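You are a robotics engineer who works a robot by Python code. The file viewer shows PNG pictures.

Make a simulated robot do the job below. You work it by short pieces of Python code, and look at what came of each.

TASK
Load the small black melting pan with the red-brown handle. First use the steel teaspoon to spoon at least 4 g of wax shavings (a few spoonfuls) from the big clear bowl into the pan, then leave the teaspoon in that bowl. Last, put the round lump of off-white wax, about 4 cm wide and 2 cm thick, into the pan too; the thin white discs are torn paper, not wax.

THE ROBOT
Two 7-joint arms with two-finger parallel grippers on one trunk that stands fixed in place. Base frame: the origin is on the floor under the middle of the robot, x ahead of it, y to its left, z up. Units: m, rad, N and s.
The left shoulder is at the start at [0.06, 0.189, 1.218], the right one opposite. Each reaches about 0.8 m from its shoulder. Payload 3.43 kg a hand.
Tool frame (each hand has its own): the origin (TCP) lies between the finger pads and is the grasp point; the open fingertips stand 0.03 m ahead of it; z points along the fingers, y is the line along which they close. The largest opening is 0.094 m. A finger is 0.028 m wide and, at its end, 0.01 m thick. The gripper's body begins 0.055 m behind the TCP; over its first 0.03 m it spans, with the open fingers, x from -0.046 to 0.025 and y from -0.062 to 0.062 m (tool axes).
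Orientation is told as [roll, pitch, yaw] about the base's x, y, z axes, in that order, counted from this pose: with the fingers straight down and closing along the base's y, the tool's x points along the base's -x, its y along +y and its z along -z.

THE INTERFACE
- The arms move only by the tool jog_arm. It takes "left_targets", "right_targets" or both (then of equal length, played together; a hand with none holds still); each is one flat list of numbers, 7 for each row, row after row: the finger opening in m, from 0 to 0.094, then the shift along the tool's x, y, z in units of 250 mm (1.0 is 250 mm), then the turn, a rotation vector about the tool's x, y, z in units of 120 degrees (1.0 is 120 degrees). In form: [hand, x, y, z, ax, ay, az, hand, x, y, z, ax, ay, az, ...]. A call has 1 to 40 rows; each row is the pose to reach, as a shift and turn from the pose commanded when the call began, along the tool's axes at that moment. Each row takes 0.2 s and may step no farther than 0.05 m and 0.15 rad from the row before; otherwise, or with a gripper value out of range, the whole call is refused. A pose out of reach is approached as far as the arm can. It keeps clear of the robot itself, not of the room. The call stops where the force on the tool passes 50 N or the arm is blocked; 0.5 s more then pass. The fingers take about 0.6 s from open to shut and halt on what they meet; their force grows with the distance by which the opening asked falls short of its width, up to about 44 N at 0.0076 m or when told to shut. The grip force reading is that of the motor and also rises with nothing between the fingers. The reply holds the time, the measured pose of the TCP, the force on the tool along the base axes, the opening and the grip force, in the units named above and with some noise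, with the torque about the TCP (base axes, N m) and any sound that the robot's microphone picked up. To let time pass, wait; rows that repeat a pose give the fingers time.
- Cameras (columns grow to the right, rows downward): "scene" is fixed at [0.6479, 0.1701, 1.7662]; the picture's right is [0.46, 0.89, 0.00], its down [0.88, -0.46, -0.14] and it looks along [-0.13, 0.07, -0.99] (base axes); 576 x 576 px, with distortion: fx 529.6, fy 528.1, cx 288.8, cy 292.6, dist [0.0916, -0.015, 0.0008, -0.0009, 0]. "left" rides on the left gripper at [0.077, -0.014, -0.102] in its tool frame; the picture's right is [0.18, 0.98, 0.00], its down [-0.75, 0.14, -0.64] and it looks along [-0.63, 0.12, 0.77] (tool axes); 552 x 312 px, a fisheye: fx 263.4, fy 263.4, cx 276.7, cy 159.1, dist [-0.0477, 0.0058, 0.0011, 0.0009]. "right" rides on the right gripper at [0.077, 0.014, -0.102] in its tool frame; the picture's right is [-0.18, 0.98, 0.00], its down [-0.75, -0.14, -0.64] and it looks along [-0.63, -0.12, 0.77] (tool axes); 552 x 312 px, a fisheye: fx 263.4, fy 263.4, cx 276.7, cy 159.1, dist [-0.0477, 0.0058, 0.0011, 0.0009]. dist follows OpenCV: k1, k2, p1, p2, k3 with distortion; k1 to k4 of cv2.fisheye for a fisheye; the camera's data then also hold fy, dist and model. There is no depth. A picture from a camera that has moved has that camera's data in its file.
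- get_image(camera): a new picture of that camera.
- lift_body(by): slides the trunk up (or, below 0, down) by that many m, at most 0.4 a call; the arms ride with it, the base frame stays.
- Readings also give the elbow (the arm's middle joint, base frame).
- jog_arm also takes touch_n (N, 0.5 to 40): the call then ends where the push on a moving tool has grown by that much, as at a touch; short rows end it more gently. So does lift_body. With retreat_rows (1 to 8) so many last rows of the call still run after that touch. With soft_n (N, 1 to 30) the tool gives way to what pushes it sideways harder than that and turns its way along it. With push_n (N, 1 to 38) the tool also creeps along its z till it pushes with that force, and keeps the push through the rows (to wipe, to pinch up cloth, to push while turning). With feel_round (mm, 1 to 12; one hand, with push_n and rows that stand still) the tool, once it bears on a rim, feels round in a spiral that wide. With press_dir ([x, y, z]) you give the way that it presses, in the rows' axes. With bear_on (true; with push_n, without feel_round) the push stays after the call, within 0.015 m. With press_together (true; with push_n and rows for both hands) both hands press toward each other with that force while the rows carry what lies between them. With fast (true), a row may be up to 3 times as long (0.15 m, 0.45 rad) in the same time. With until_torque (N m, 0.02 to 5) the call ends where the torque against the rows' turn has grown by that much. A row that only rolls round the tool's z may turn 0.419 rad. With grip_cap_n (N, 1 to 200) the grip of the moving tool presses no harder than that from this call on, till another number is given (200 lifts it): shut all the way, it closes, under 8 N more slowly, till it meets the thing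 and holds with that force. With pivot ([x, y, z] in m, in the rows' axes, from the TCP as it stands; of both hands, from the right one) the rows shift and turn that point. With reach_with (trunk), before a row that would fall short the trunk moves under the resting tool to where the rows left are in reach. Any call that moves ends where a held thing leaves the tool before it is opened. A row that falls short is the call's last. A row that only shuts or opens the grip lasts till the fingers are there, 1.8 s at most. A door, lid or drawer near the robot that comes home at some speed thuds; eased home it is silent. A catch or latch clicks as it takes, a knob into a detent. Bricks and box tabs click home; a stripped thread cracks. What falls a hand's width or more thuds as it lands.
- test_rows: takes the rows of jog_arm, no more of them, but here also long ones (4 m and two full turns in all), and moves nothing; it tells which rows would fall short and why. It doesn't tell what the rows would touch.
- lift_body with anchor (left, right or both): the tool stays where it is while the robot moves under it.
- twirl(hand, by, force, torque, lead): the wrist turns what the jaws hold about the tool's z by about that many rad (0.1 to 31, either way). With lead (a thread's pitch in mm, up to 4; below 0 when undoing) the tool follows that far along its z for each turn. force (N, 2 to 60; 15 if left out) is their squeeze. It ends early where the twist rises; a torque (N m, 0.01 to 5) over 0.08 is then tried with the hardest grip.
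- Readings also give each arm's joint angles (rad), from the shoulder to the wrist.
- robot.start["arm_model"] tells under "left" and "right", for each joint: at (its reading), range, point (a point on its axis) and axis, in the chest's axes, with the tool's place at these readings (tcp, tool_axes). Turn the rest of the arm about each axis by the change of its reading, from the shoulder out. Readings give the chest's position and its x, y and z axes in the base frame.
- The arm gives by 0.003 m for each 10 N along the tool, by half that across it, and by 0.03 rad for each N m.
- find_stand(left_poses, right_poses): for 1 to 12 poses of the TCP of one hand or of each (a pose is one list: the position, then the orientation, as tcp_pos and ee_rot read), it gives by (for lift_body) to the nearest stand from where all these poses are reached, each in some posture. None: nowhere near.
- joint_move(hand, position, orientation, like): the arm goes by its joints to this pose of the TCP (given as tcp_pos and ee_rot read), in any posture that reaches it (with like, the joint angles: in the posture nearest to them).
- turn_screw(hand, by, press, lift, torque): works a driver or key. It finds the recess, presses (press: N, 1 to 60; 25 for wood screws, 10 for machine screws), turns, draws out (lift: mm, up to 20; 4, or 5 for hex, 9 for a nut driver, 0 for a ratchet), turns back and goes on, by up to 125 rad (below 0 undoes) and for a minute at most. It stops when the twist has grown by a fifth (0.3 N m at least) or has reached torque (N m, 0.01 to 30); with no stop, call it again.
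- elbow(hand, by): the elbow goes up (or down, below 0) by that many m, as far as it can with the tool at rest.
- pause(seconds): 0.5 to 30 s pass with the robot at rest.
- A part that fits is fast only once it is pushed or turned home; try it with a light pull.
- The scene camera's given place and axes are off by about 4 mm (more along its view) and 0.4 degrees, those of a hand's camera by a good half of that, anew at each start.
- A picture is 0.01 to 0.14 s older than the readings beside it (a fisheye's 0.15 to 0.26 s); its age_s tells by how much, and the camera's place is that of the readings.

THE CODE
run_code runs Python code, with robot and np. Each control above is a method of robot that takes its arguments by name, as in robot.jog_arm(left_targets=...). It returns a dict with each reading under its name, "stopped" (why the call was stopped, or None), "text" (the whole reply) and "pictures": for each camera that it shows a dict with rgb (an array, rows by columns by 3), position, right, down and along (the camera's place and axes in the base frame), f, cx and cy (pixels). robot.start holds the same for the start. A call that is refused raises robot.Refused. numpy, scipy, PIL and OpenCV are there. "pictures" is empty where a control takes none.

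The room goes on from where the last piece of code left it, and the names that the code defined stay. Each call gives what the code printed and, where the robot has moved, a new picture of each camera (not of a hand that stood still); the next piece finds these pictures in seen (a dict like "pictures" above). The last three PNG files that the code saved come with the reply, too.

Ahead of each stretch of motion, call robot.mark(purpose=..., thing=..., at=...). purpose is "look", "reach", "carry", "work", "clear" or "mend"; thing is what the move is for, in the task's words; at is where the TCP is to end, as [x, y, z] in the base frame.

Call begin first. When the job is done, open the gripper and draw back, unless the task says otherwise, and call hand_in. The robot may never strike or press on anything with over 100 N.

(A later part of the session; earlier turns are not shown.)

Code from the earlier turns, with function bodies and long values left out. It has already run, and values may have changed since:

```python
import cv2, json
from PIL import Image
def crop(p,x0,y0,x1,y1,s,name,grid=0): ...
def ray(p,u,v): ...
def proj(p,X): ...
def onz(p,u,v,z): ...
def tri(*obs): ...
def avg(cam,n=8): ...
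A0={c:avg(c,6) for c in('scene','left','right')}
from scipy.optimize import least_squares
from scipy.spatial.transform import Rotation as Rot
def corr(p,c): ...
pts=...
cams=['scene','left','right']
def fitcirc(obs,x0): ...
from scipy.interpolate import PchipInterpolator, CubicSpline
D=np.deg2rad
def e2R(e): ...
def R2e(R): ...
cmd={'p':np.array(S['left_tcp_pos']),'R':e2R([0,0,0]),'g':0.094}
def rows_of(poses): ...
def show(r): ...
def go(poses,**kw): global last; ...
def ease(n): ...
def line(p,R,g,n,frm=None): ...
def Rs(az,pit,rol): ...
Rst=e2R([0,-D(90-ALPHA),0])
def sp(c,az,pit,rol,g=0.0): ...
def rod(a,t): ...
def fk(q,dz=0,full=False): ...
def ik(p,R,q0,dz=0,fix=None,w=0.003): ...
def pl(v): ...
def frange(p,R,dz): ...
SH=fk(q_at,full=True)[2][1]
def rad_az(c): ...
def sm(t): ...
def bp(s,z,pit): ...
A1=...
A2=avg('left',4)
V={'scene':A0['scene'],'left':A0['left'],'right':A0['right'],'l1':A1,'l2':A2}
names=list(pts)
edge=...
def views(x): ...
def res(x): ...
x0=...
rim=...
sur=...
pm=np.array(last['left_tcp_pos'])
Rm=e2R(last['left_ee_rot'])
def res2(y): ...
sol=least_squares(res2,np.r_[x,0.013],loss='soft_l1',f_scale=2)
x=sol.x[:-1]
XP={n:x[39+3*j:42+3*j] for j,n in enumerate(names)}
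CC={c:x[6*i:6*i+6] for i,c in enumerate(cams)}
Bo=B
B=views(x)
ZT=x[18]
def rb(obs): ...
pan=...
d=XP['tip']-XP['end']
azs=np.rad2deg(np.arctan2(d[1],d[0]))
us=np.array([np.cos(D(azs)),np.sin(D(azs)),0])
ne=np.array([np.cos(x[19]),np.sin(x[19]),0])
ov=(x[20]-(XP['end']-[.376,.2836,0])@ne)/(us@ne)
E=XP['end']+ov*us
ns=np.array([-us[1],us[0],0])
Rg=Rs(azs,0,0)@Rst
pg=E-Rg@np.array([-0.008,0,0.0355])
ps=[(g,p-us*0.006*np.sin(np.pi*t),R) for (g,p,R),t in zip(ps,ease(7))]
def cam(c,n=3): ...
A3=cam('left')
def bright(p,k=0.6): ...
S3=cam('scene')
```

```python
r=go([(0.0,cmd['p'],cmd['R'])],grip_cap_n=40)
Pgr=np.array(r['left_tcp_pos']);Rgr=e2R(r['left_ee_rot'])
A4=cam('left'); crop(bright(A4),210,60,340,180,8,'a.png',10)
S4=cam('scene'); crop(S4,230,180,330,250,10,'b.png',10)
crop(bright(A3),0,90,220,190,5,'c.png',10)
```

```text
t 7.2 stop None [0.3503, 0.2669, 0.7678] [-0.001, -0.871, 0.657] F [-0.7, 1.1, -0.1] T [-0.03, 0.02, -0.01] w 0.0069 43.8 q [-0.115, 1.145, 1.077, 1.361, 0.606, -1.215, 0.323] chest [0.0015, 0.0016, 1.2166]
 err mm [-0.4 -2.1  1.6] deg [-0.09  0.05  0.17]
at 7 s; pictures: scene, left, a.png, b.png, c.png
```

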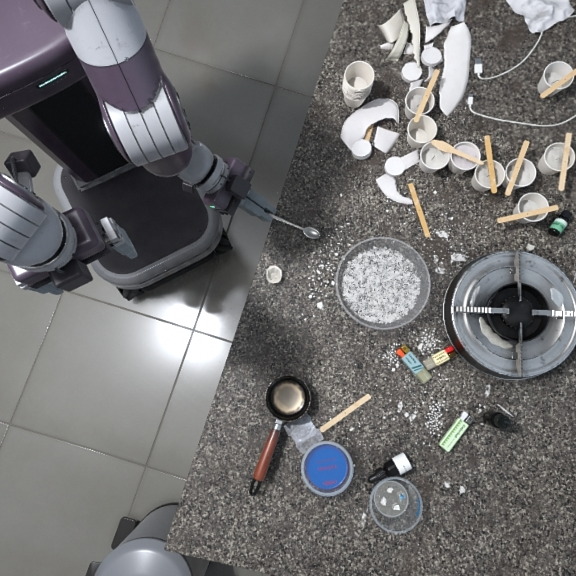

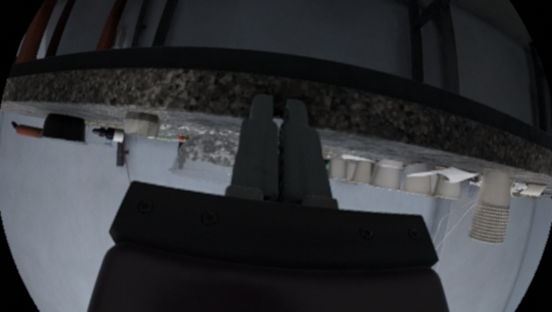

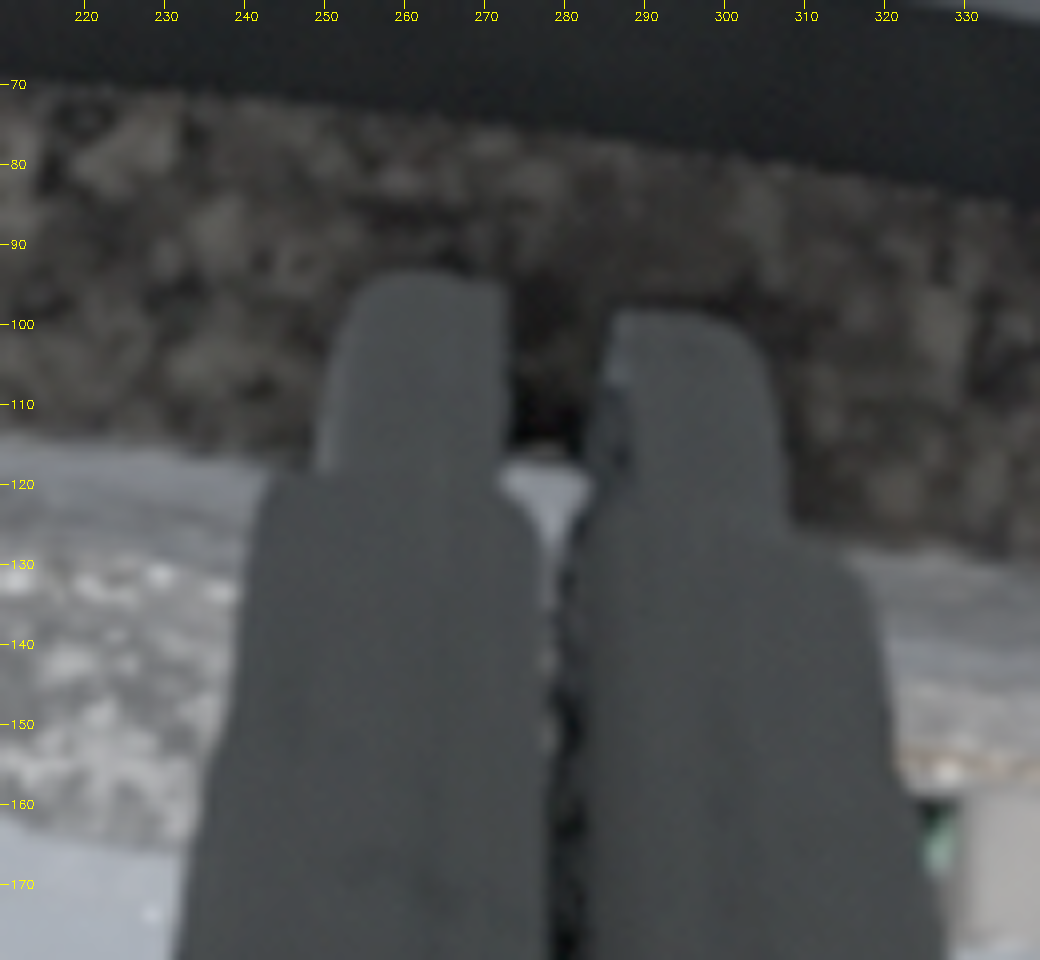

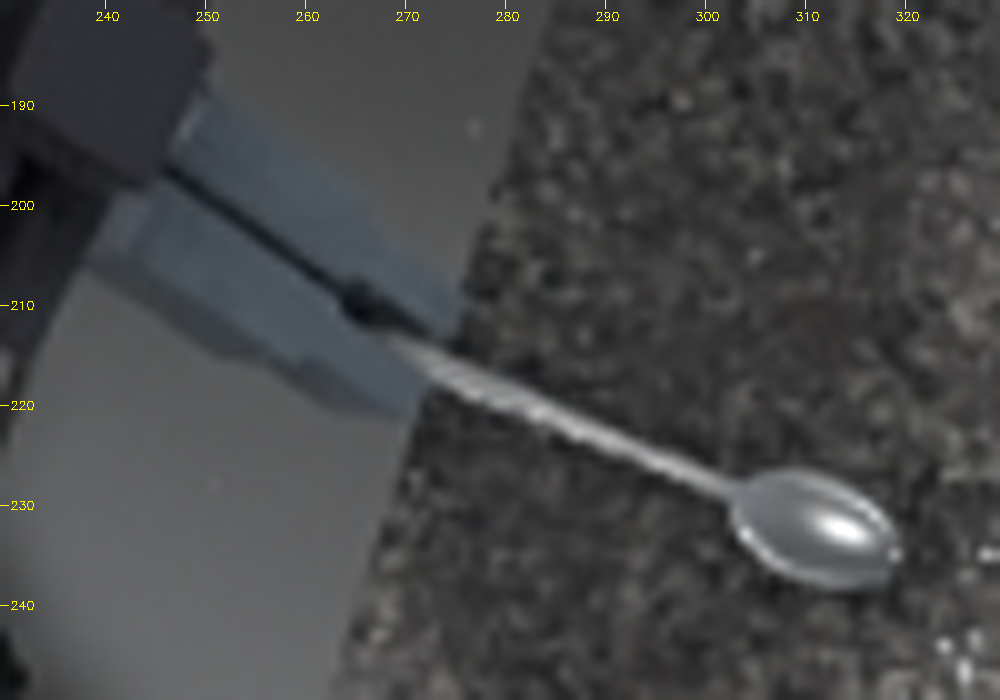

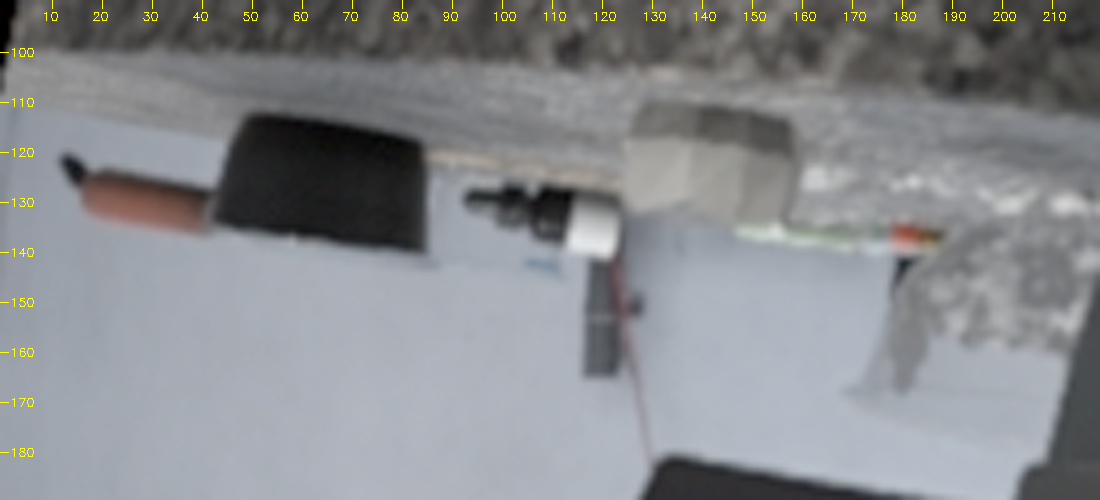

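```python
BOWL=np.array([0.5963,0.399]);PAN=np.array([0.7018,0.1495])
def prof(p,u,v,c):
    o,d=ray(p,u,v); t=((c-o[:2])@d[:2])/(d[:2]@d[:2]); X=o+t*d; return round(float(np.linalg.norm(X[:2]-c)),4),round(float(X[2]),4)
print('bowl',[prof(A3,*q,BOWL) for q in[(168,167),(175.5,157),(180,147),(186,139),(200,158),(195,159)]])
print('bowl other side',[prof(A3,*q,BOWL) for q in[(268,151),(272,160),(274,170),(274.5,178),(265,171)]],[prof(B['l2'],*q,BOWL) for q in[(264,110),(271,117),(276.5,127),(279.5,138),(282,151),(260,140)]])
print('pan',[prof(A3,*q,PAN) for q in[(42.3,134),(84.7,140),(48,113.5),(84,119),(44.5,123),(85,130)]])
LUMP=XP['lump'][:2]
print('lump',[prof(A3,*q,LUMP) for q in[(124.5,127),(125,119),(128,110.5),(156,114),(159.5,123),(157,133.5),(131,131.5),(146,134)]])
C0=(XP['tip']+XP['neck'])/2
Rs0=Rs(azs,-3,0)
Rst=Rs0.T@Rgr; pst=Rs0.T@(Pgr-C0); print(pst,np.rad2deg(R2e(Rst)))
e=R2e(Rst); Rst=e2R([0,e[1],0]); pst[1]=0
def spr(c,pit,rol=0): return sp(c,rad_az(c),pit,rol)
azb,azp=rad_az(BOWL),rad_az(PAN); ub=np.array([np.cos(D(azb)),np.sin(D(azb))])
HP=np.array([[x_,y_,z_] for x_ in(-.014,0,.014) for y_ in(-.014,0,.014) for z_ in np.arange(0.006,0.031,.004)]+[[x_,y_,z_] for x_ in(-.015,.015) for y_ in(-.022,0,.022) for z_ in np.arange(-.055,0.006,.004)]+[[x_,y_,z_] for x_ in(-.046,.025) for y_ in np.linspace(-.062,.062,15) for z_ in(-.055,-.07,-.085)]+[[x_,y_,z_] for x_ in(.06,.10) for y_ in(-.04,-.014,.012) for z_ in(-.085,-.135)])
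HS=np.array([[s_,0,-0.001] for s_ in np.arange(-0.10,-0.017,0.004)])
BS=np.array([[0.018*np.cos(a),0.011*np.sin(a),0] for a in np.linspace(0,6.28,16)]+[[0,0,-0.0055]])
def spoonpts(p,R,Q): Rsp=R@Rst.T; return (p-Rsp@pst)+Q@Rsp.T
def rimd(X,c,r,z): return np.hypot(np.linalg.norm(X[:,:2]-c,axis=1)-r,X[:,2]-z).min()
def clear(ps):
    for g,p,R in ps:
        H=p+HP@R.T; h=spoonpts(p,R,HS); b=spoonpts(p,R,BS)
        print(spoonpts(p,R,np.zeros((1,3)))[0].round(3),'bowl rim hand/handle/cup',[round(rimd(X,BOWL,.084,.809)*1e3) for X in(H,h,b)],'pan',[round(rimd(X,PAN,.039,.784)*1e3) for X in(H,h,b)],'low',H[:,2].min().round(3),b[:,2].min().round(3),'r',np.linalg.norm(b[:,:2]-BOWL,axis=1).max().round(3))
def spl(K):
    K=np.array(K,float); return PchipInterpolator(K[:,0],K[:,1:])(np.arange(1,int(K[-1,0])+1))
def bxy(s_,lat=0):
    rr=np.linalg.norm(BOWL-SH[:2]); a=D(azb)+lat/rr
    return SH[:2]+(rr+s_)*np.array([np.cos(a),np.sin(a)])
def scoop(lat=0,dz=0,ds=0):
    K=[(0,-.028,.812,40),(3,-.010+ds,.790+dz,40),(6,.008+ds,.775+dz,36),(9,.026+ds,.772+dz,28),(12,.036+ds,.783+dz,18),(15,.036+ds,.803,7),(18,.032,.830,0)]
    return [spr([*bxy(a,lat),z],p) for a,z,p in spl(K)]
clear(scoop())
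```

```text
bowl [(0.0836, 0.8037), (0.0742, 0.7877), (0.0694, 0.7721), (0.0621, 0.7591), (0.0366, 0.7842), (0.0441, 0.7867)]
bowl other side [(0.0648, 0.7591), (0.0727, 0.7717), (0.0778, 0.7861), (0.0802, 0.7978), (0.0646, 0.7896)] [(0.0467, 0.7452), (0.0597, 0.7553), (0.0709, 0.7705), (0.0782, 0.7876), (0.0852, 0.8077), (0.0477, 0.795)]
pan [(0.0366, 0.7831), (0.0416, 0.7829), (0.032, 0.7513), (0.0347, 0.7507), (0.0355, 0.7663), (0.0396, 0.7675)]
lump [(0.0137, 0.7627), (0.0145, 0.756), (0.0132, 0.7485), (0.0125, 0.7476), (0.017, 0.7548), (0.0164, 0.7639), (0.0072, 0.7656), (0.0066, 0.7657)]
[-0.11308258 -0.00145784  0.01849989] [-4.12158642e-02 -4.69046429e+01  1.97884627e-01]
[0.576 0.391 0.804] bowl rim hand/handle/cup [53, 35, 49] pan [245, 238, 223] low 0.859 0.792 r 0.036
[0.581 0.393 0.796] bowl rim hand/handle/cup [45, 33, 54] pan [239, 236, 222] low 0.852 0.785 r 0.03
[0.587 0.395 0.79 ] bowl rim hand/handle/cup [38, 32, 61] pan [233, 235, 222] low 0.845 0.778 r 0.024
[0.593 0.398 0.784] bowl rim hand/handle/cup [30, 30, 68] pan [228, 233, 221] low 0.838 0.772 r 0.018
[0.598 0.4   0.778] bowl rim hand/handle/cup [21, 28, 75] pan [224, 233, 221] low 0.83 0.767 r 0.016
[0.604 0.402 0.775] bowl rim hand/handle/cup [15, 26, 76] pan [221, 232, 221] low 0.824 0.764 r 0.023
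[0.61  0.404 0.773] bowl rim hand/handle/cup [12, 24, 71] pan [219, 232, 221] low 0.819 0.763 r 0.029
[0.616 0.407 0.772] bowl rim hand/handle/cup [12, 23, 66] pan [216, 232, 221] low 0.814 0.763 r 0.036
[0.621 0.408 0.772] bowl rim hand/handle/cup [13, 23, 62] pan [215, 232, 222] low 0.809 0.764 r 0.042
[0.625 0.41  0.774] bowl rim hand/handle/cup [14, 24, 57] pan [214, 232, 222] low 0.805 0.766 r 0.047
[0.628 0.412 0.778] bowl rim hand/handle/cup [15, 25, 50] pan [215, 232, 222] low 0.804 0.771 r 0.051
[0.63  0.412 0.783] bowl rim hand/handle/cup [14, 25, 44] pan [216, 232, 222] low 0.803 0.777 r 0.053
[0.63  0.412 0.789] bowl rim hand/handle/cup [11, 23, 39] pan [217, 232, 222] low 0.802 0.783 r 0.053
[0.63  0.412 0.795] bowl rim hand/handle/cup [10, 22, 35] pan [220, 232, 223] low 0.802 0.79 r 0.054
[0.63  0.412 0.803] bowl rim hand/handle/cup [9, 21, 31] pan [222, 233, 223] low 0.803 0.798 r 0.054
[0.629 0.412 0.811] bowl rim hand/handle/cup [11, 21, 31] pan [225, 234, 224] low 0.806 0.806 r 0.053
[0.628 0.411 0.82 ] bowl rim hand/handle/cup [13, 22, 34] pan [228, 235, 225] low 0.811 0.815 r 0.052
[0.626 0.411 0.83 ] bowl rim hand/handle/cup [16, 26, 40] pan [230, 236, 227] low 0.818 0.824 r 0.05
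at 7 s; pictures: none, as the robot has not moved
```

```python
BOWL=np.array([0.596,0.400]);PAN=np.array([0.702,0.1505]); azb,azp=rad_az(BOWL),rad_az(PAN)
c0=spoonpts(cmd['p'],cmd['R'],np.zeros((1,3)))[0]; h=bxy(-.028)
off0=azs-rad_az(c0)
K=[(0,*c0,off0,-3),(2,c0[0],c0[1],0.775,off0*0.95,-3),(5,0.468,0.350,0.825,off0*0.35,0),(8,0.525,0.372,0.845,0,12),(11,0.560,0.386,0.833,0,30),(14,*h,0.812,0,40)]
ps=[sp([a,b,z],rad_az([a,b])+o,p,0) for a,b,z,o,p in spl(K)]
clear(ps)
tx=robot.test_rows(left_targets=rows_of(ps+scoop()))['text']; print(tx)
if tx.startswith('every row'):
    robot.mark(purpose='carry',thing='steel teaspoon',at=[float(v) for v in ps[-1][1]])
    r=go(ps)
def look(r,half=45):
    p=np.array(r['left_tcp_pos']);R=e2R(r['left_ee_rot']); ims=[]
    for c,hf in(('scene',half),('right',half)):
        P=cam(c,4); uv=proj(P,spoonpts(p,R,BS)); u,v=uv[-1].round().astype(int)
        x0=int(np.clip(u-hf,0,P['rgb'].shape[1]-2*hf));y0=int(np.clip(v-hf,0,P['rgb'].shape[0]-2*hf)); s_=720//(2*hf)
        im=cv2.resize(P['rgb'][y0:y0+2*hf,x0:x0+2*hf],None,fx=s_,fy=s_,interpolation=cv2.INTER_CUBIC)
        for a,b in uv[:-1]: cv2.circle(im,(int((a-x0+.5)*s_),int((b-y0+.5)*s_)),1,(255,0,0),-1)
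        ims.append(im)
    Image.fromarray(np.hstack(ims)).save('a.png')
look(r)
```

```text
[0.441 0.338 0.763] bowl rim hand/handle/cup [166, 113, 79] pan [297, 290, 272] low 0.746 0.758 r 0.184
[0.441 0.338 0.775] bowl rim hand/handle/cup [164, 108, 73] pan [301, 289, 271] low 0.758 0.77 r 0.184
[0.445 0.34  0.792] bowl rim hand/handle/cup [157, 99, 63] pan [304, 287, 268] low 0.775 0.786 r 0.18
[0.456 0.345 0.811] bowl rim hand/handle/cup [147, 87, 49] pan [303, 284, 264] low 0.796 0.805 r 0.169
[0.468 0.35  0.825] bowl rim hand/handle/cup [136, 75, 39] pan [301, 280, 260] low 0.813 0.82 r 0.155
[0.485 0.357 0.834] bowl rim hand/handle/cup [122, 61, 30] pan [294, 273, 253] low 0.827 0.829 r 0.137
[0.507 0.365 0.842] bowl rim hand/handle/cup [105, 47, 30] pan [286, 265, 246] low 0.842 0.836 r 0.114
[0.525 0.372 0.845] bowl rim hand/handle/cup [93, 41, 31] pan [278, 259, 241] low 0.854 0.84 r 0.094
[0.539 0.378 0.843] bowl rim hand/handle/cup [85, 39, 36] pan [271, 254, 236] low 0.862 0.838 r 0.078
[0.552 0.383 0.838] bowl rim hand/handle/cup [79, 41, 42] pan [265, 250, 232] low 0.869 0.831 r 0.063
[0.56  0.386 0.833] bowl rim hand/handle/cup [75, 42, 45] pan [260, 246, 230] low 0.873 0.824 r 0.054
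[0.565 0.388 0.827] bowl rim hand/handle/cup [72, 42, 46] pan [257, 244, 228] low 0.873 0.817 r 0.048
[0.569 0.389 0.82 ] bowl rim hand/handle/cup [67, 41, 46] pan [253, 242, 226] low 0.872 0.809 r 0.044
[0.57  0.39  0.812] bowl rim hand/handle/cup [62, 37, 45] pan [250, 240, 225] low 0.867 0.8 r 0.042
every row is in reach
t 10.5 stop None [0.4994, 0.3621, 0.9008] [0.0, -0.121, 0.375] F [0.3, 0.1, -0.5] T [-0.03, 0.04, 0.03] w 0.0069 43.6 q [0.374, 0.887, 0.417, 1.339, 0.0, 0.375, 0.005] chest [0.0033, 0.0024, 1.2173]
 err mm [-1.  -0.2  1.9] deg [ 0.01 -0.03 -0.04]
at 10 s; pictures: scene, left, a.png
```

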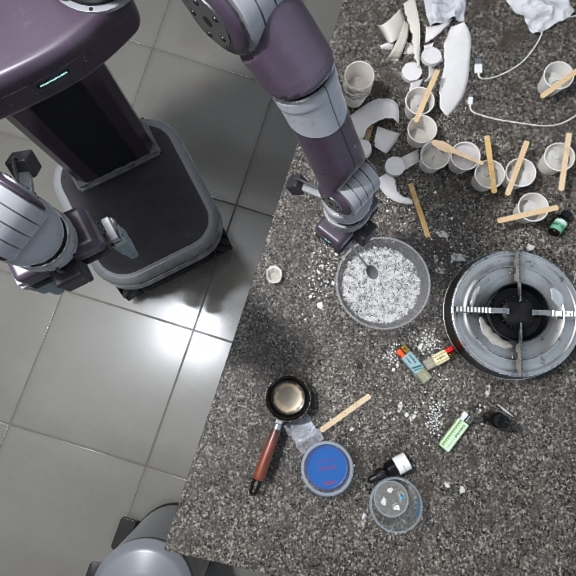

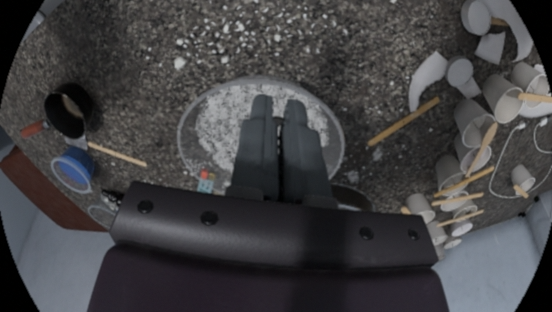

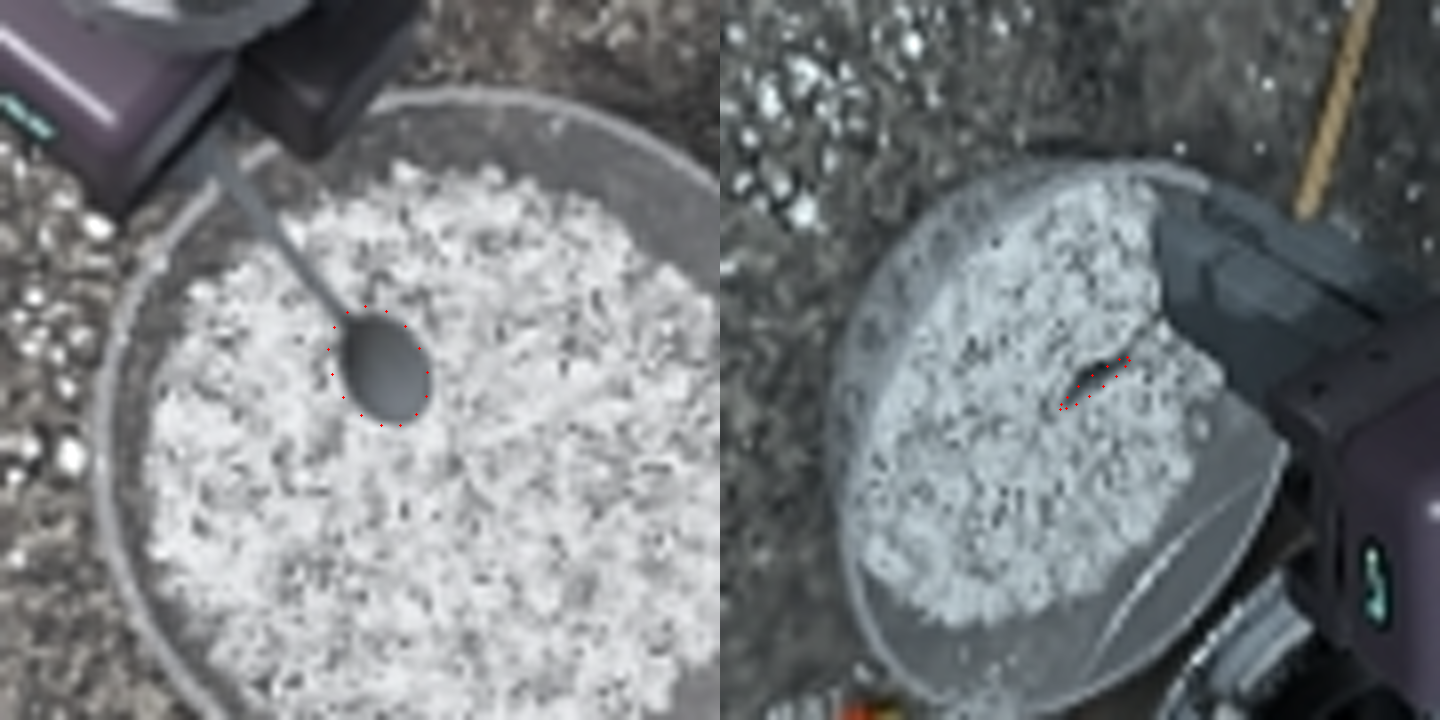

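```python
A5=cam('left',4); S5=cam('scene',4)
ps=scoop()
robot.mark(purpose='work',thing='wax shavings in the big clear bowl',at=[float(v) for v in ps[-1][1]])
r=go(ps,touch_n=5); look(r,60)
crop(bright(A5),30,70,110,150,10,'b.png',10)
```

```text
t 15.5 stop None [0.5192, 0.368, 0.8503] [0.0, -0.814, 0.376] F [-0.9, -1.2, 0.1] T [0.01, -0.01, -0.01] w 0.0069 43.9 q [0.37, 0.913, 0.801, 1.318, 0.007, -0.705, 0.0] chest [0.0029, 0.0021, 1.2174]
 err mm [-1.4 -2.3  1.8] deg [-0.1   0.25  0.02]
at 16 s; pictures: scene, left, a.png, b.png
```

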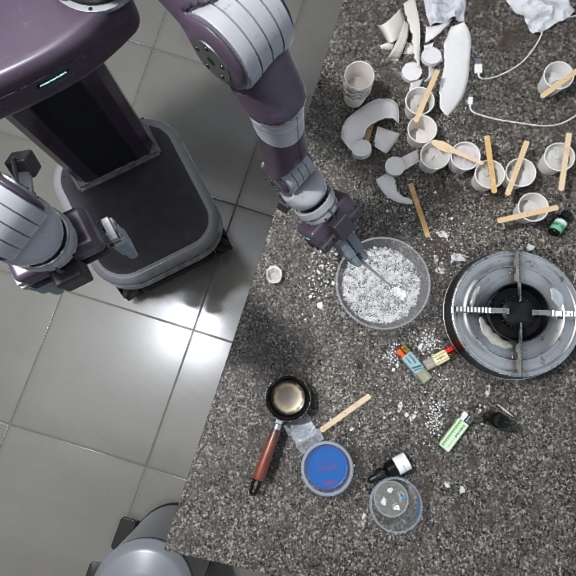

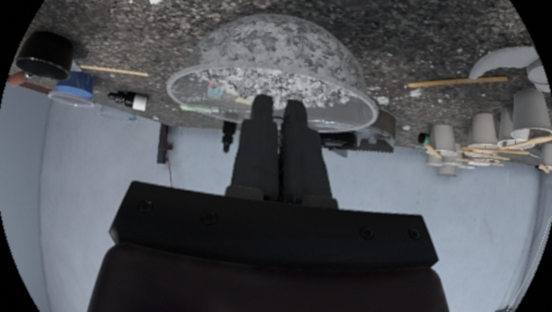

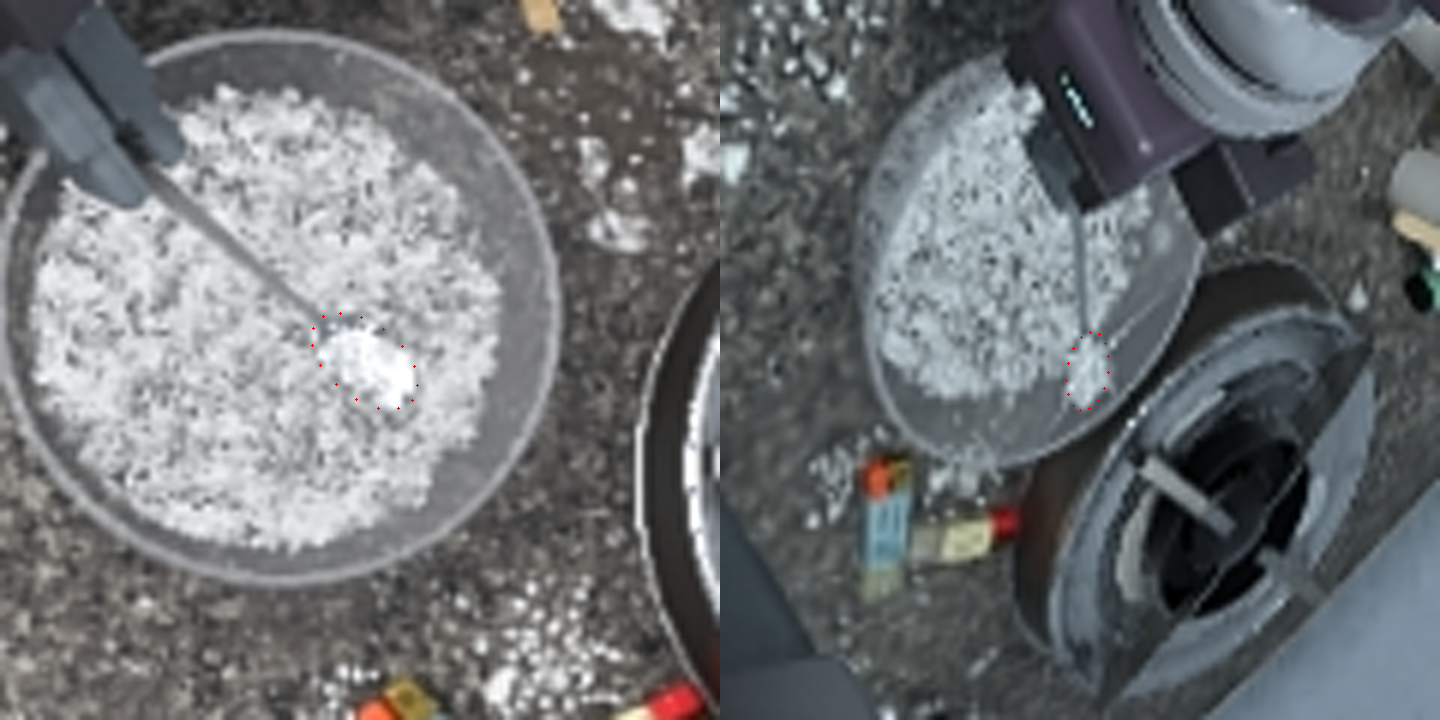

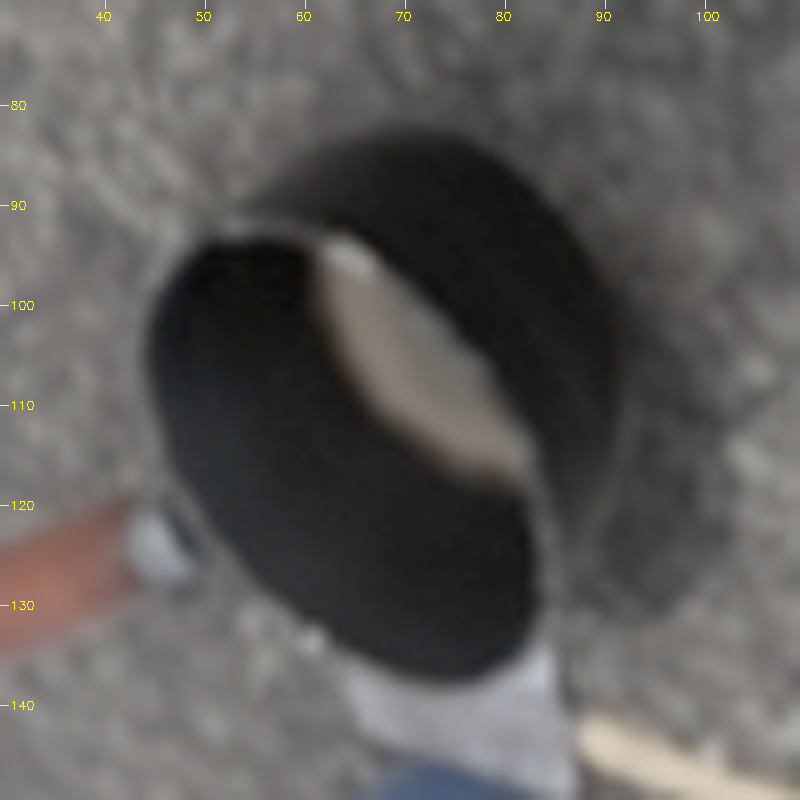

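```python
up=np.array([np.cos(D(azp)),np.sin(D(azp))]); lp=np.array([-up[1],up[0]])
def pxy(s_,l_): return PAN+s_*up+l_*lp
def carry(c0,n=15):
    e=pxy(-0.002,-0.004); out=[]
    Z=PchipInterpolator([0,0.2,0.45,0.75,1],[c0[2],0.841,0.840,0.816,0.802])
    for t in np.arange(1,n+1)/n:
        out.append(spr([*(c0[:2]+(e-c0[:2])*sm(t)),float(Z(t))],0))
    return out
def pour():
    K=[(0,-.002,-.004,.802,0,0),(3,-.004,-.006,.794,9,-22),(6,-.006,-.007,.790,22,-50),(10,-.006,-.006,.791,32,-86)]
    return [sp([*pxy(a,b),z],azp,p,ro) for a,b,z,p,ro in spl(K)]
def steps(ps):
    q=[(0,cmd['p'],cmd['R'])]+ps
    return np.round([np.linalg.norm(a[1]-b[1]) for a,b in zip(q,q[1:])],3),np.round([Rot.from_matrix(a[2].T@b[2]).magnitude() for a,b in zip(q,q[1:])],3)
c0=spoonpts(cmd['p'],cmd['R'],np.zeros((1,3)))[0]
ps=carry(c0); clear(ps+pour()); print(steps(ps+pour()))
tx=robot.test_rows(left_targets=rows_of(ps+pour()))['text']; print(tx)
if tx.startswith('every row'):
    robot.mark(purpose='carry',thing='spoonful of wax shavings to the melting pan',at=[float(v) for v in ps[-1][1]])
    r=go(ps); look(r,30)
```

```text
[0.627 0.408 0.835] bowl rim hand/handle/cup [19, 30, 43] pan [229, 234, 224] low 0.823 0.83 r 0.05
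[0.629 0.399 0.839] bowl rim hand/handle/cup [20, 32, 45] pan [222, 226, 216] low 0.827 0.834 r 0.051
[0.633 0.384 0.841] bowl rim hand/handle/cup [20, 32, 42] pan [211, 212, 202] low 0.829 0.836 r 0.056
[0.639 0.365 0.841] bowl rim hand/handle/cup [20, 31, 35] pan [196, 194, 183] low 0.829 0.835 r 0.069
[0.645 0.343 0.841] bowl rim hand/handle/cup [20, 31, 28] pan [179, 173, 161] low 0.828 0.835 r 0.088
[0.652 0.318 0.84 ] bowl rim hand/handle/cup [25, 31, 30] pan [161, 149, 138] low 0.828 0.835 r 0.111
[0.659 0.292 0.84 ] bowl rim hand/handle/cup [38, 44, 42] pan [142, 126, 113] low 0.828 0.834 r 0.137
[0.666 0.266 0.836] bowl rim hand/handle/cup [55, 64, 62] pan [123, 101, 88] low 0.824 0.831 r 0.164
[0.674 0.24  0.83 ] bowl rim hand/handle/cup [73, 84, 85] pan [105, 76, 63] low 0.818 0.825 r 0.19
[0.681 0.215 0.823] bowl rim hand/handle/cup [90, 105, 108] pan [88, 53, 43] low 0.811 0.818 r 0.215
[0.687 0.193 0.817] bowl rim hand/handle/cup [95, 124, 130] pan [74, 36, 28] low 0.805 0.812 r 0.238
[0.692 0.174 0.813] bowl rim hand/handle/cup [101, 140, 149] pan [65, 28, 27] low 0.801 0.807 r 0.258
[0.696 0.16  0.809] bowl rim hand/handle/cup [106, 152, 164] pan [59, 24, 28] low 0.797 0.803 r 0.273
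[0.699 0.15  0.805] bowl rim hand/handle/cup [110, 160, 174] pan [54, 20, 28] low 0.793 0.8 r 0.283
[0.7   0.147 0.802] bowl rim hand/handle/cup [111, 163, 177] pan [52, 17, 26] low 0.79 0.797 r 0.287
[0.699 0.146 0.799] bowl rim hand/handle/cup [108, 164, 178] pan [52, 15, 24] low 0.79 0.793 r 0.287
[0.698 0.145 0.796] bowl rim hand/handle/cup [105, 165, 179] pan [52, 15, 22] low 0.791 0.791 r 0.287
[0.698 0.145 0.794] bowl rim hand/handle/cup [97, 166, 180] pan [52, 14, 21] low 0.793 0.789 r 0.287
[0.697 0.144 0.792] bowl rim hand/handle/cup [86, 166, 180] pan [53, 15, 20] low 0.798 0.785 r 0.287
[0.696 0.144 0.791] bowl rim hand/handle/cup [76, 167, 181] pan [54, 16, 19] low 0.804 0.782 r 0.286
[0.696 0.144 0.79 ] bowl rim hand/handle/cup [68, 168, 182] pan [55, 17, 19] low 0.811 0.78 r 0.285
[0.696 0.144 0.79 ] bowl rim hand/handle/cup [60, 169, 182] pan [56, 19, 19] low 0.816 0.779 r 0.285
[0.696 0.144 0.79 ] bowl rim hand/handle/cup [54, 170, 183] pan [57, 20, 19] low 0.82 0.778 r 0.284
[0.696 0.144 0.79 ] bowl rim hand/handle/cup [52, 171, 184] pan [57, 21, 19] low 0.817 0.777 r 0.282
[0.696 0.145 0.791] bowl rim hand/handle/cup [57, 171, 184] pan [58, 23, 19] low 0.808 0.778 r 0.281
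(array([0.006, 0.009, 0.013, 0.016, 0.019, 0.021, 0.022, 0.023, 0.023,
       0.022, 0.02 , 0.017, 0.013, 0.009, 0.004, 0.002, 0.003, 0.004,
       0.006, 0.006, 0.005, 0.004, 0.003, 0.002, 0.001]), array([0.006, 0.016, 0.025, 0.032, 0.038, 0.042, 0.044, 0.045, 0.043,
       0.04 , 0.036, 0.03 , 0.023, 0.015, 0.005, 0.125, 0.139, 0.151,
       0.172, 0.187, 0.18 , 0.168, 0.165, 0.162, 0.158]))
every row is in reach
t 19.2 stop None [0.5852, 0.153, 0.8213] [0.0, -0.815, -0.065] F [1.0, 0.3, 0.0] T [0.0, 0.01, 0.04] w 0.0069 43.3 q [-0.073, 1.087, 0.714, 1.136, 0.009, -0.611, -0.003] chest [0.003, 0.001, 1.2164]
 err mm [-1.7 -1.   0.8] deg [0.01 0.21 0.03]
at 19 s; pictures: scene, left, a.png
```

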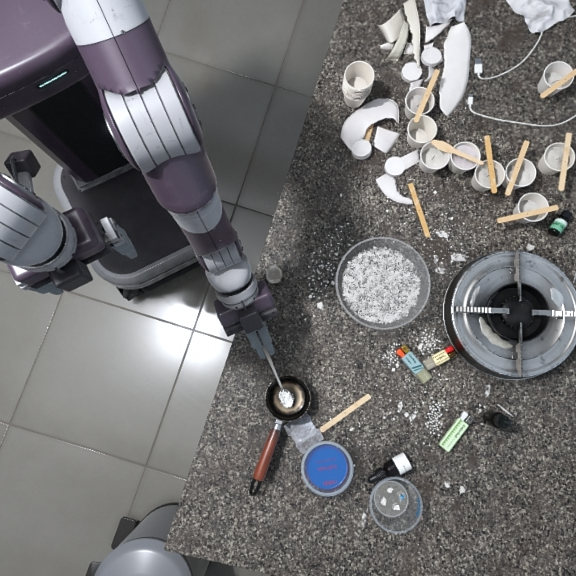

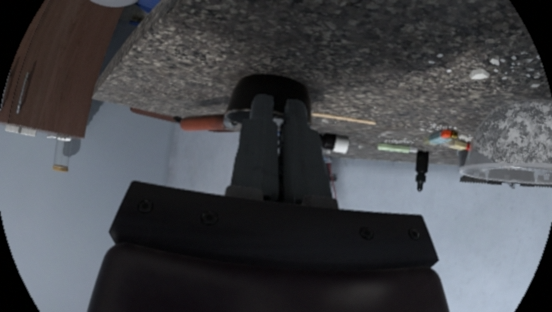

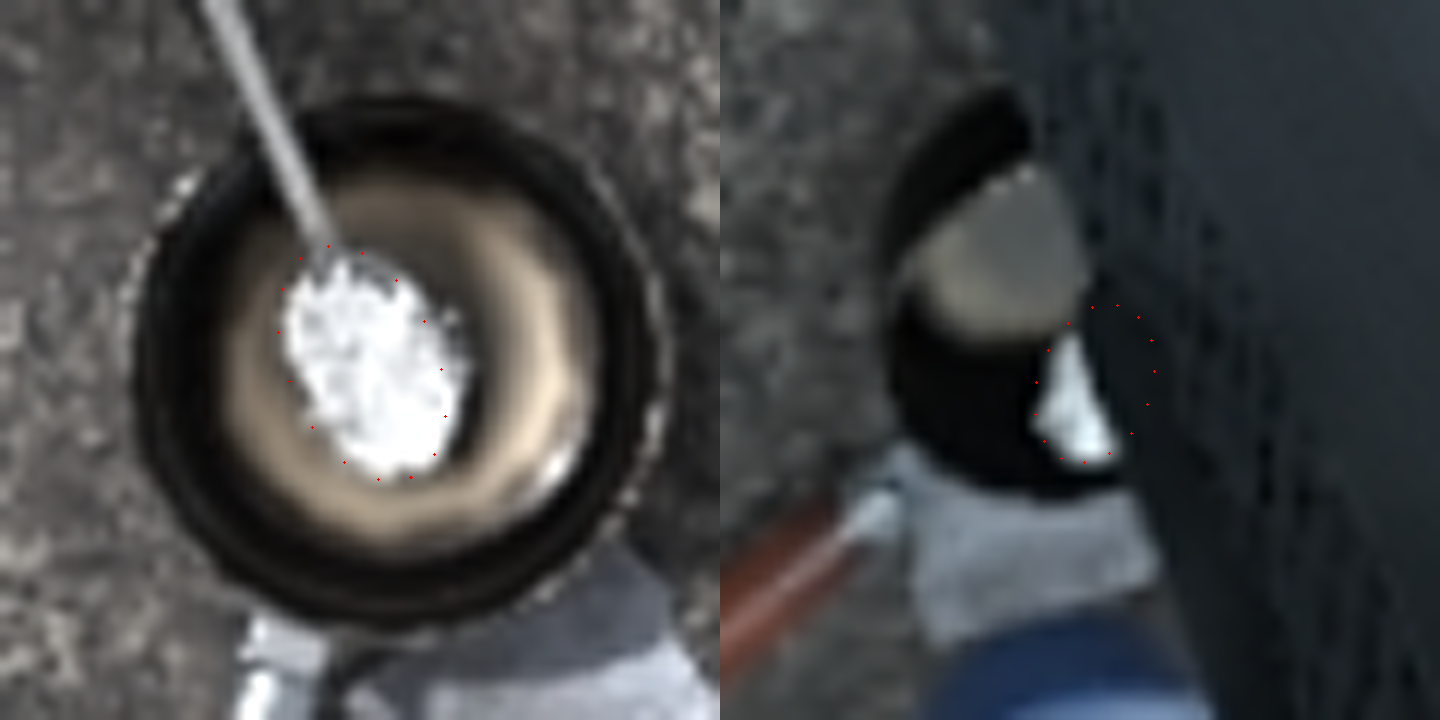

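```python
def pour():
    K=[(0,-.002,-.004,.802,0,0),(4,-.004,-.006,.792,10,-24),(8,-.005,-.007,.787,21,-52),(13,-.005,-.007,.787,32,-86)]
    return [sp([*pxy(a,b),z],azp,p,ro) for a,b,z,p,ro in spl(K)]
ps=pour(); print(steps(ps))
robot.mark(purpose='work',thing='tip wax shavings into the melting pan',at=[float(v) for v in ps[-1][1]])
r=go(ps); look(r,30)
A6=cam('left',4); crop(bright(A6),190,60,350,200,6,'b.png',10)
```

```text
(array([0.002, 0.002, 0.003, 0.003, 0.003, 0.003, 0.003, 0.003, 0.003,
       0.003, 0.002, 0.002, 0.002]), array([0.107, 0.111, 0.116, 0.12 , 0.127, 0.133, 0.134, 0.131, 0.127,
       0.126, 0.125, 0.123, 0.122]))
t 22.1 stop None [0.6009, 0.1671, 0.8492] [-1.103, 0.325, 0.819] F [0.2, 0.3, 0.1] T [0.02, -0.01, 0.03] w 0.0069 43.7 q [0.283, 1.518, 0.136, 1.119, -1.384, -1.026, 2.332] chest [0.0014, 0.0028, 1.2175]
 err mm [-1.7 -0.8  1.2] deg [-0.02  0.02  0.1 ]
at 22 s; pictures: scene, left, a.png, b.png
```

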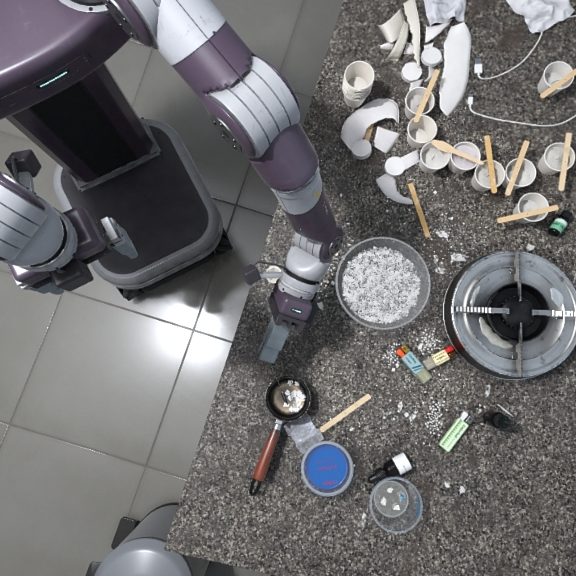

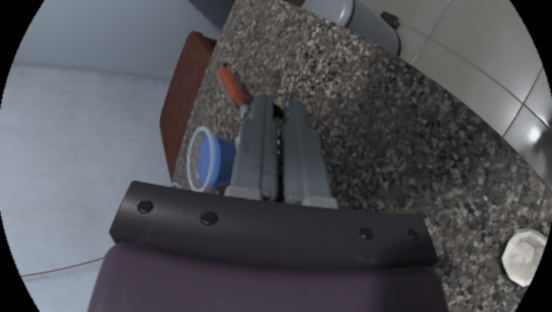

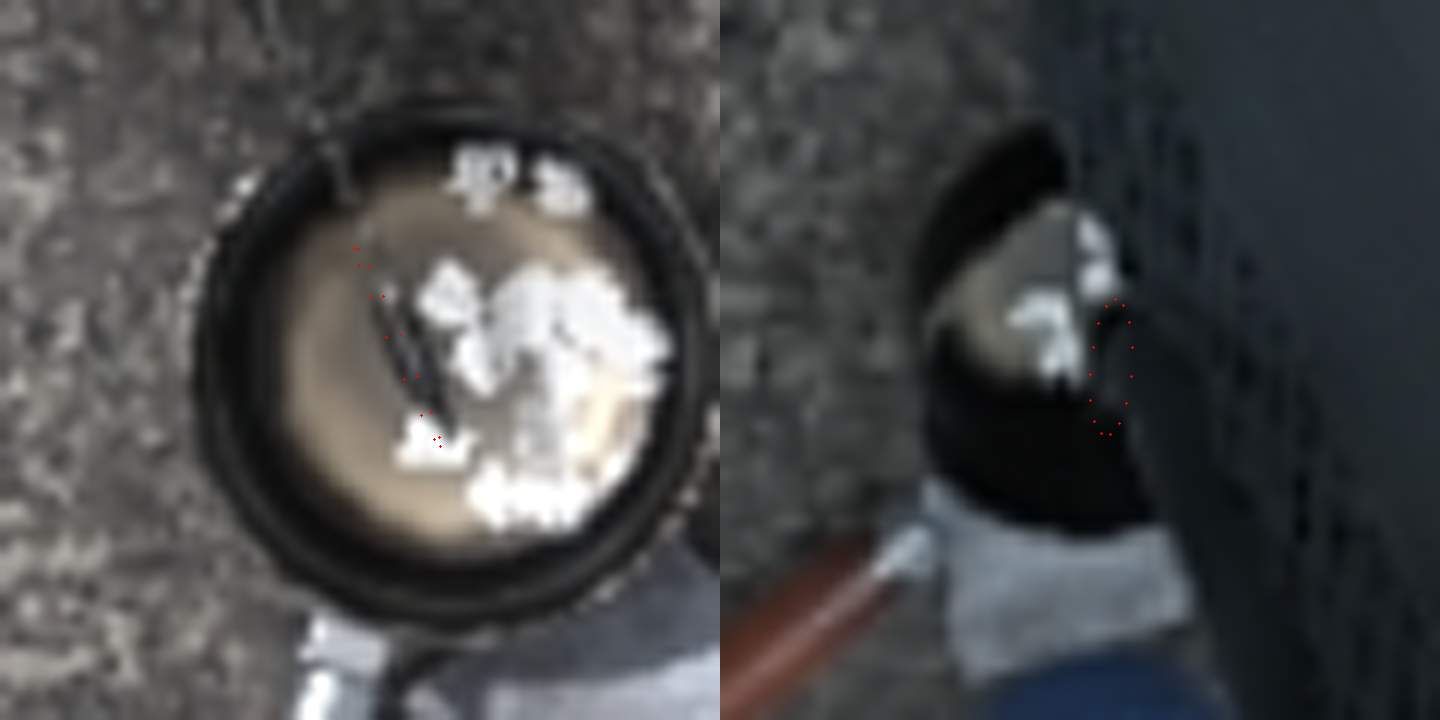

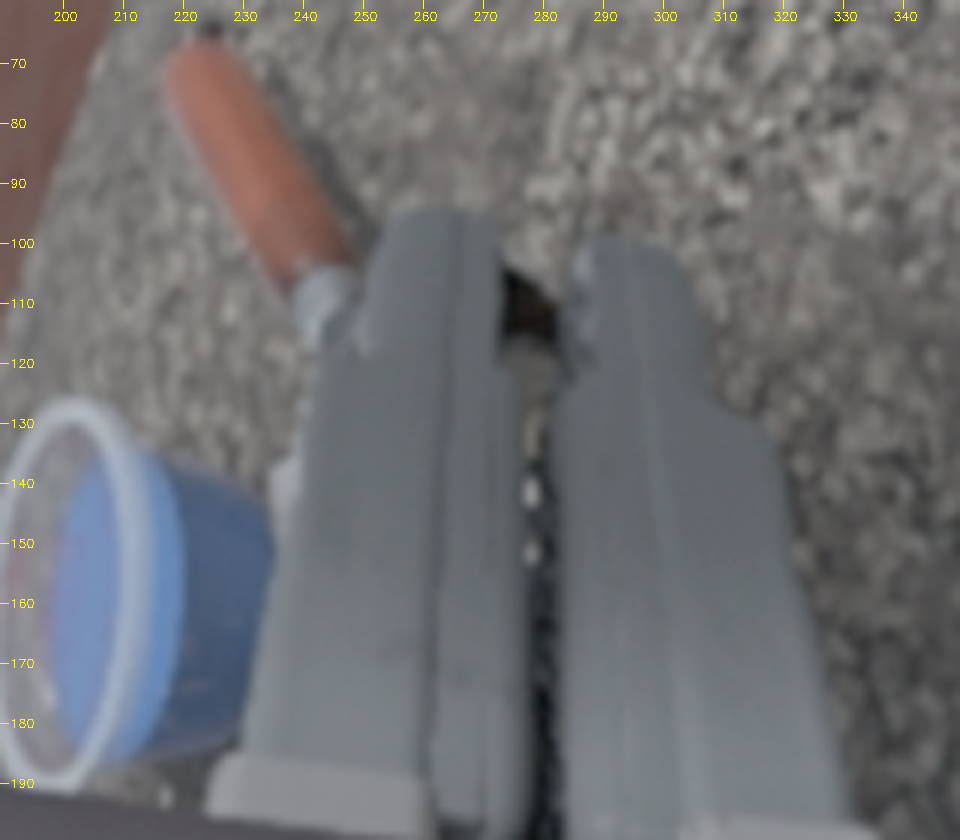

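```python
def back(lat=0):
    a=pxy(-.005,-.007); h=bxy(-.028,lat)
    K=[(0,0,.787,32,-86),(3,0.02,.808,27,-66),(7,0.27,.835,17,-36),(12,0.74,.843,10,0),(15,0.94,.829,25,0),(18,1,.812,40,0)]
    return [spr([*(a+(h-a)*t),z],p,ro) for t,z,p,ro in spl(K)]
ps=back(-0.016); sc=scoop(-0.016); print(steps(ps+sc)); clear(ps+sc)
tx=robot.test_rows(left_targets=rows_of(ps+sc))['text']; print(tx)
if tx.startswith('every row') and steps(ps+sc)[1].max()<0.15:
    robot.mark(purpose='work',thing='scoop wax shavings from the big clear bowl',at=[float(v) for v in sc[-1][1]])
    r=go(ps+sc); look(r,60)
    SP=[cam('scene',4)]; crop(SP[-1],258,368,318,428,12,'b.png',10)
```

```text
(array([0.007, 0.006, 0.006, 0.009, 0.015, 0.018, 0.017, 0.018, 0.02 ,
       0.021, 0.02 , 0.018, 0.017, 0.016, 0.012, 0.008, 0.008, 0.007,
       0.01 , 0.01 , 0.009, 0.009, 0.008, 0.007, 0.006, 0.006, 0.005,
       0.003, 0.001, 0.002, 0.003, 0.003, 0.002, 0.004, 0.005, 0.007]), array([0.12 , 0.119, 0.123, 0.129, 0.134, 0.135, 0.131, 0.146, 0.164,
       0.155, 0.116, 0.054, 0.06 , 0.112, 0.109, 0.088, 0.088, 0.087,
       0.   , 0.   , 0.   , 0.011, 0.027, 0.032, 0.038, 0.049, 0.052,
       0.055, 0.059, 0.061, 0.066, 0.068, 0.058, 0.047, 0.041, 0.034]))
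[0.696 0.144 0.794] bowl rim hand/handle/cup [52, 171, 184] pan [59, 25, 21] low 0.817 0.781 r 0.283
[0.695 0.146 0.801] bowl rim hand/handle/cup [56, 170, 181] pan [65, 30, 24] low 0.831 0.788 r 0.281
[0.694 0.148 0.808] bowl rim hand/handle/cup [64, 169, 177] pan [70, 35, 28] low 0.837 0.796 r 0.279
[0.69  0.156 0.816] bowl rim hand/handle/cup [69, 163, 169] pan [79, 40, 30] low 0.841 0.804 r 0.272
[0.683 0.17  0.824] bowl rim hand/handle/cup [76, 151, 153] pan [91, 47, 31] low 0.844 0.813 r 0.256
[0.673 0.188 0.831] bowl rim hand/handle/cup [87, 136, 133] pan [107, 57, 38] low 0.846 0.821 r 0.236
[0.664 0.206 0.835] bowl rim hand/handle/cup [98, 119, 113] pan [121, 69, 50] low 0.847 0.827 r 0.216
[0.654 0.226 0.838] bowl rim hand/handle/cup [95, 101, 92] pan [132, 84, 65] low 0.847 0.831 r 0.194
[0.642 0.249 0.84 ] bowl rim hand/handle/cup [83, 80, 69] pan [146, 104, 85] low 0.847 0.835 r 0.169
[0.629 0.272 0.841] bowl rim hand/handle/cup [73, 59, 48] pan [162, 127, 107] low 0.848 0.836 r 0.143
[0.617 0.295 0.843] bowl rim hand/handle/cup [65, 44, 35] pan [178, 149, 130] low 0.848 0.837 r 0.118
[0.607 0.315 0.843] bowl rim hand/handle/cup [61, 37, 29] pan [194, 170, 151] low 0.848 0.838 r 0.097
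[0.597 0.334 0.841] bowl rim hand/handle/cup [60, 36, 31] pan [209, 188, 170] low 0.851 0.835 r 0.078
[0.588 0.35  0.835] bowl rim hand/handle/cup [61, 38, 35] pan [222, 204, 186] low 0.856 0.829 r 0.063
[0.583 0.362 0.829] bowl rim hand/handle/cup [62, 39, 39] pan [231, 214, 197] low 0.861 0.821 r 0.054
[0.579 0.368 0.824] bowl rim hand/handle/cup [63, 38, 41] pan [235, 220, 203] low 0.863 0.815 r 0.05
[0.576 0.373 0.818] bowl rim hand/handle/cup [63, 37, 41] pan [238, 225, 208] low 0.866 0.808 r 0.047
[0.575 0.375 0.812] bowl rim hand/handle/cup [62, 36, 41] pan [238, 226, 210] low 0.867 0.8 r 0.045
[0.581 0.378 0.804] bowl rim hand/handle/cup [53, 34, 44] pan [233, 223, 208] low 0.859 0.792 r 0.04
[0.587 0.38  0.796] bowl rim hand/handle/cup [45, 32, 49] pan [229, 221, 207] low 0.852 0.785 r 0.035
[0.592 0.382 0.79 ] bowl rim hand/handle/cup [38, 31, 54] pan [223, 220, 206] low 0.845 0.778 r 0.031
[0.598 0.384 0.784] bowl rim hand/handle/cup [30, 29, 59] pan [218, 218, 206] low 0.838 0.772 r 0.028
[0.604 0.386 0.778] bowl rim hand/handle/cup [21, 26, 63] pan [213, 217, 205] low 0.83 0.767 r 0.027
[0.609 0.388 0.775] bowl rim hand/handle/cup [15, 25, 65] pan [210, 217, 205] low 0.824 0.764 r 0.03
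[0.615 0.39  0.773] bowl rim hand/handle/cup [11, 23, 64] pan [208, 216, 205] low 0.819 0.763 r 0.035
[0.621 0.392 0.772] bowl rim hand/handle/cup [8, 22, 61] pan [205, 216, 205] low 0.814 0.763 r 0.041
[0.626 0.394 0.772] bowl rim hand/handle/cup [9, 21, 58] pan [203, 216, 205] low 0.809 0.764 r 0.046
[0.63  0.395 0.774] bowl rim hand/handle/cup [10, 22, 54] pan [203, 216, 205] low 0.805 0.766 r 0.05
[0.634 0.397 0.778] bowl rim hand/handle/cup [10, 24, 48] pan [204, 216, 206] low 0.804 0.771 r 0.054
[0.636 0.397 0.783] bowl rim hand/handle/cup [10, 23, 42] pan [205, 216, 206] low 0.803 0.777 r 0.056
[0.636 0.397 0.789] bowl rim hand/handle/cup [7, 21, 37] pan [207, 216, 206] low 0.802 0.783 r 0.056
[0.636 0.397 0.795] bowl rim hand/handle/cup [6, 20, 32] pan [209, 216, 206] low 0.802 0.79 r 0.056
[0.636 0.397 0.803] bowl rim hand/handle/cup [6, 20, 29] pan [212, 217, 206] low 0.803 0.798 r 0.056
[0.635 0.397 0.811] bowl rim hand/handle/cup [8, 20, 28] pan [213, 217, 207] low 0.806 0.806 r 0.056
[0.634 0.397 0.82 ] bowl rim hand/handle/cup [10, 21, 31] pan [215, 219, 209] low 0.811 0.815 r 0.055
[0.632 0.396 0.83 ] bowl rim hand/handle/cup [13, 25, 38] pan [217, 220, 210] low 0.818 0.824 r 0.053
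every row is in reach
at 22 s; pictures: scene
```

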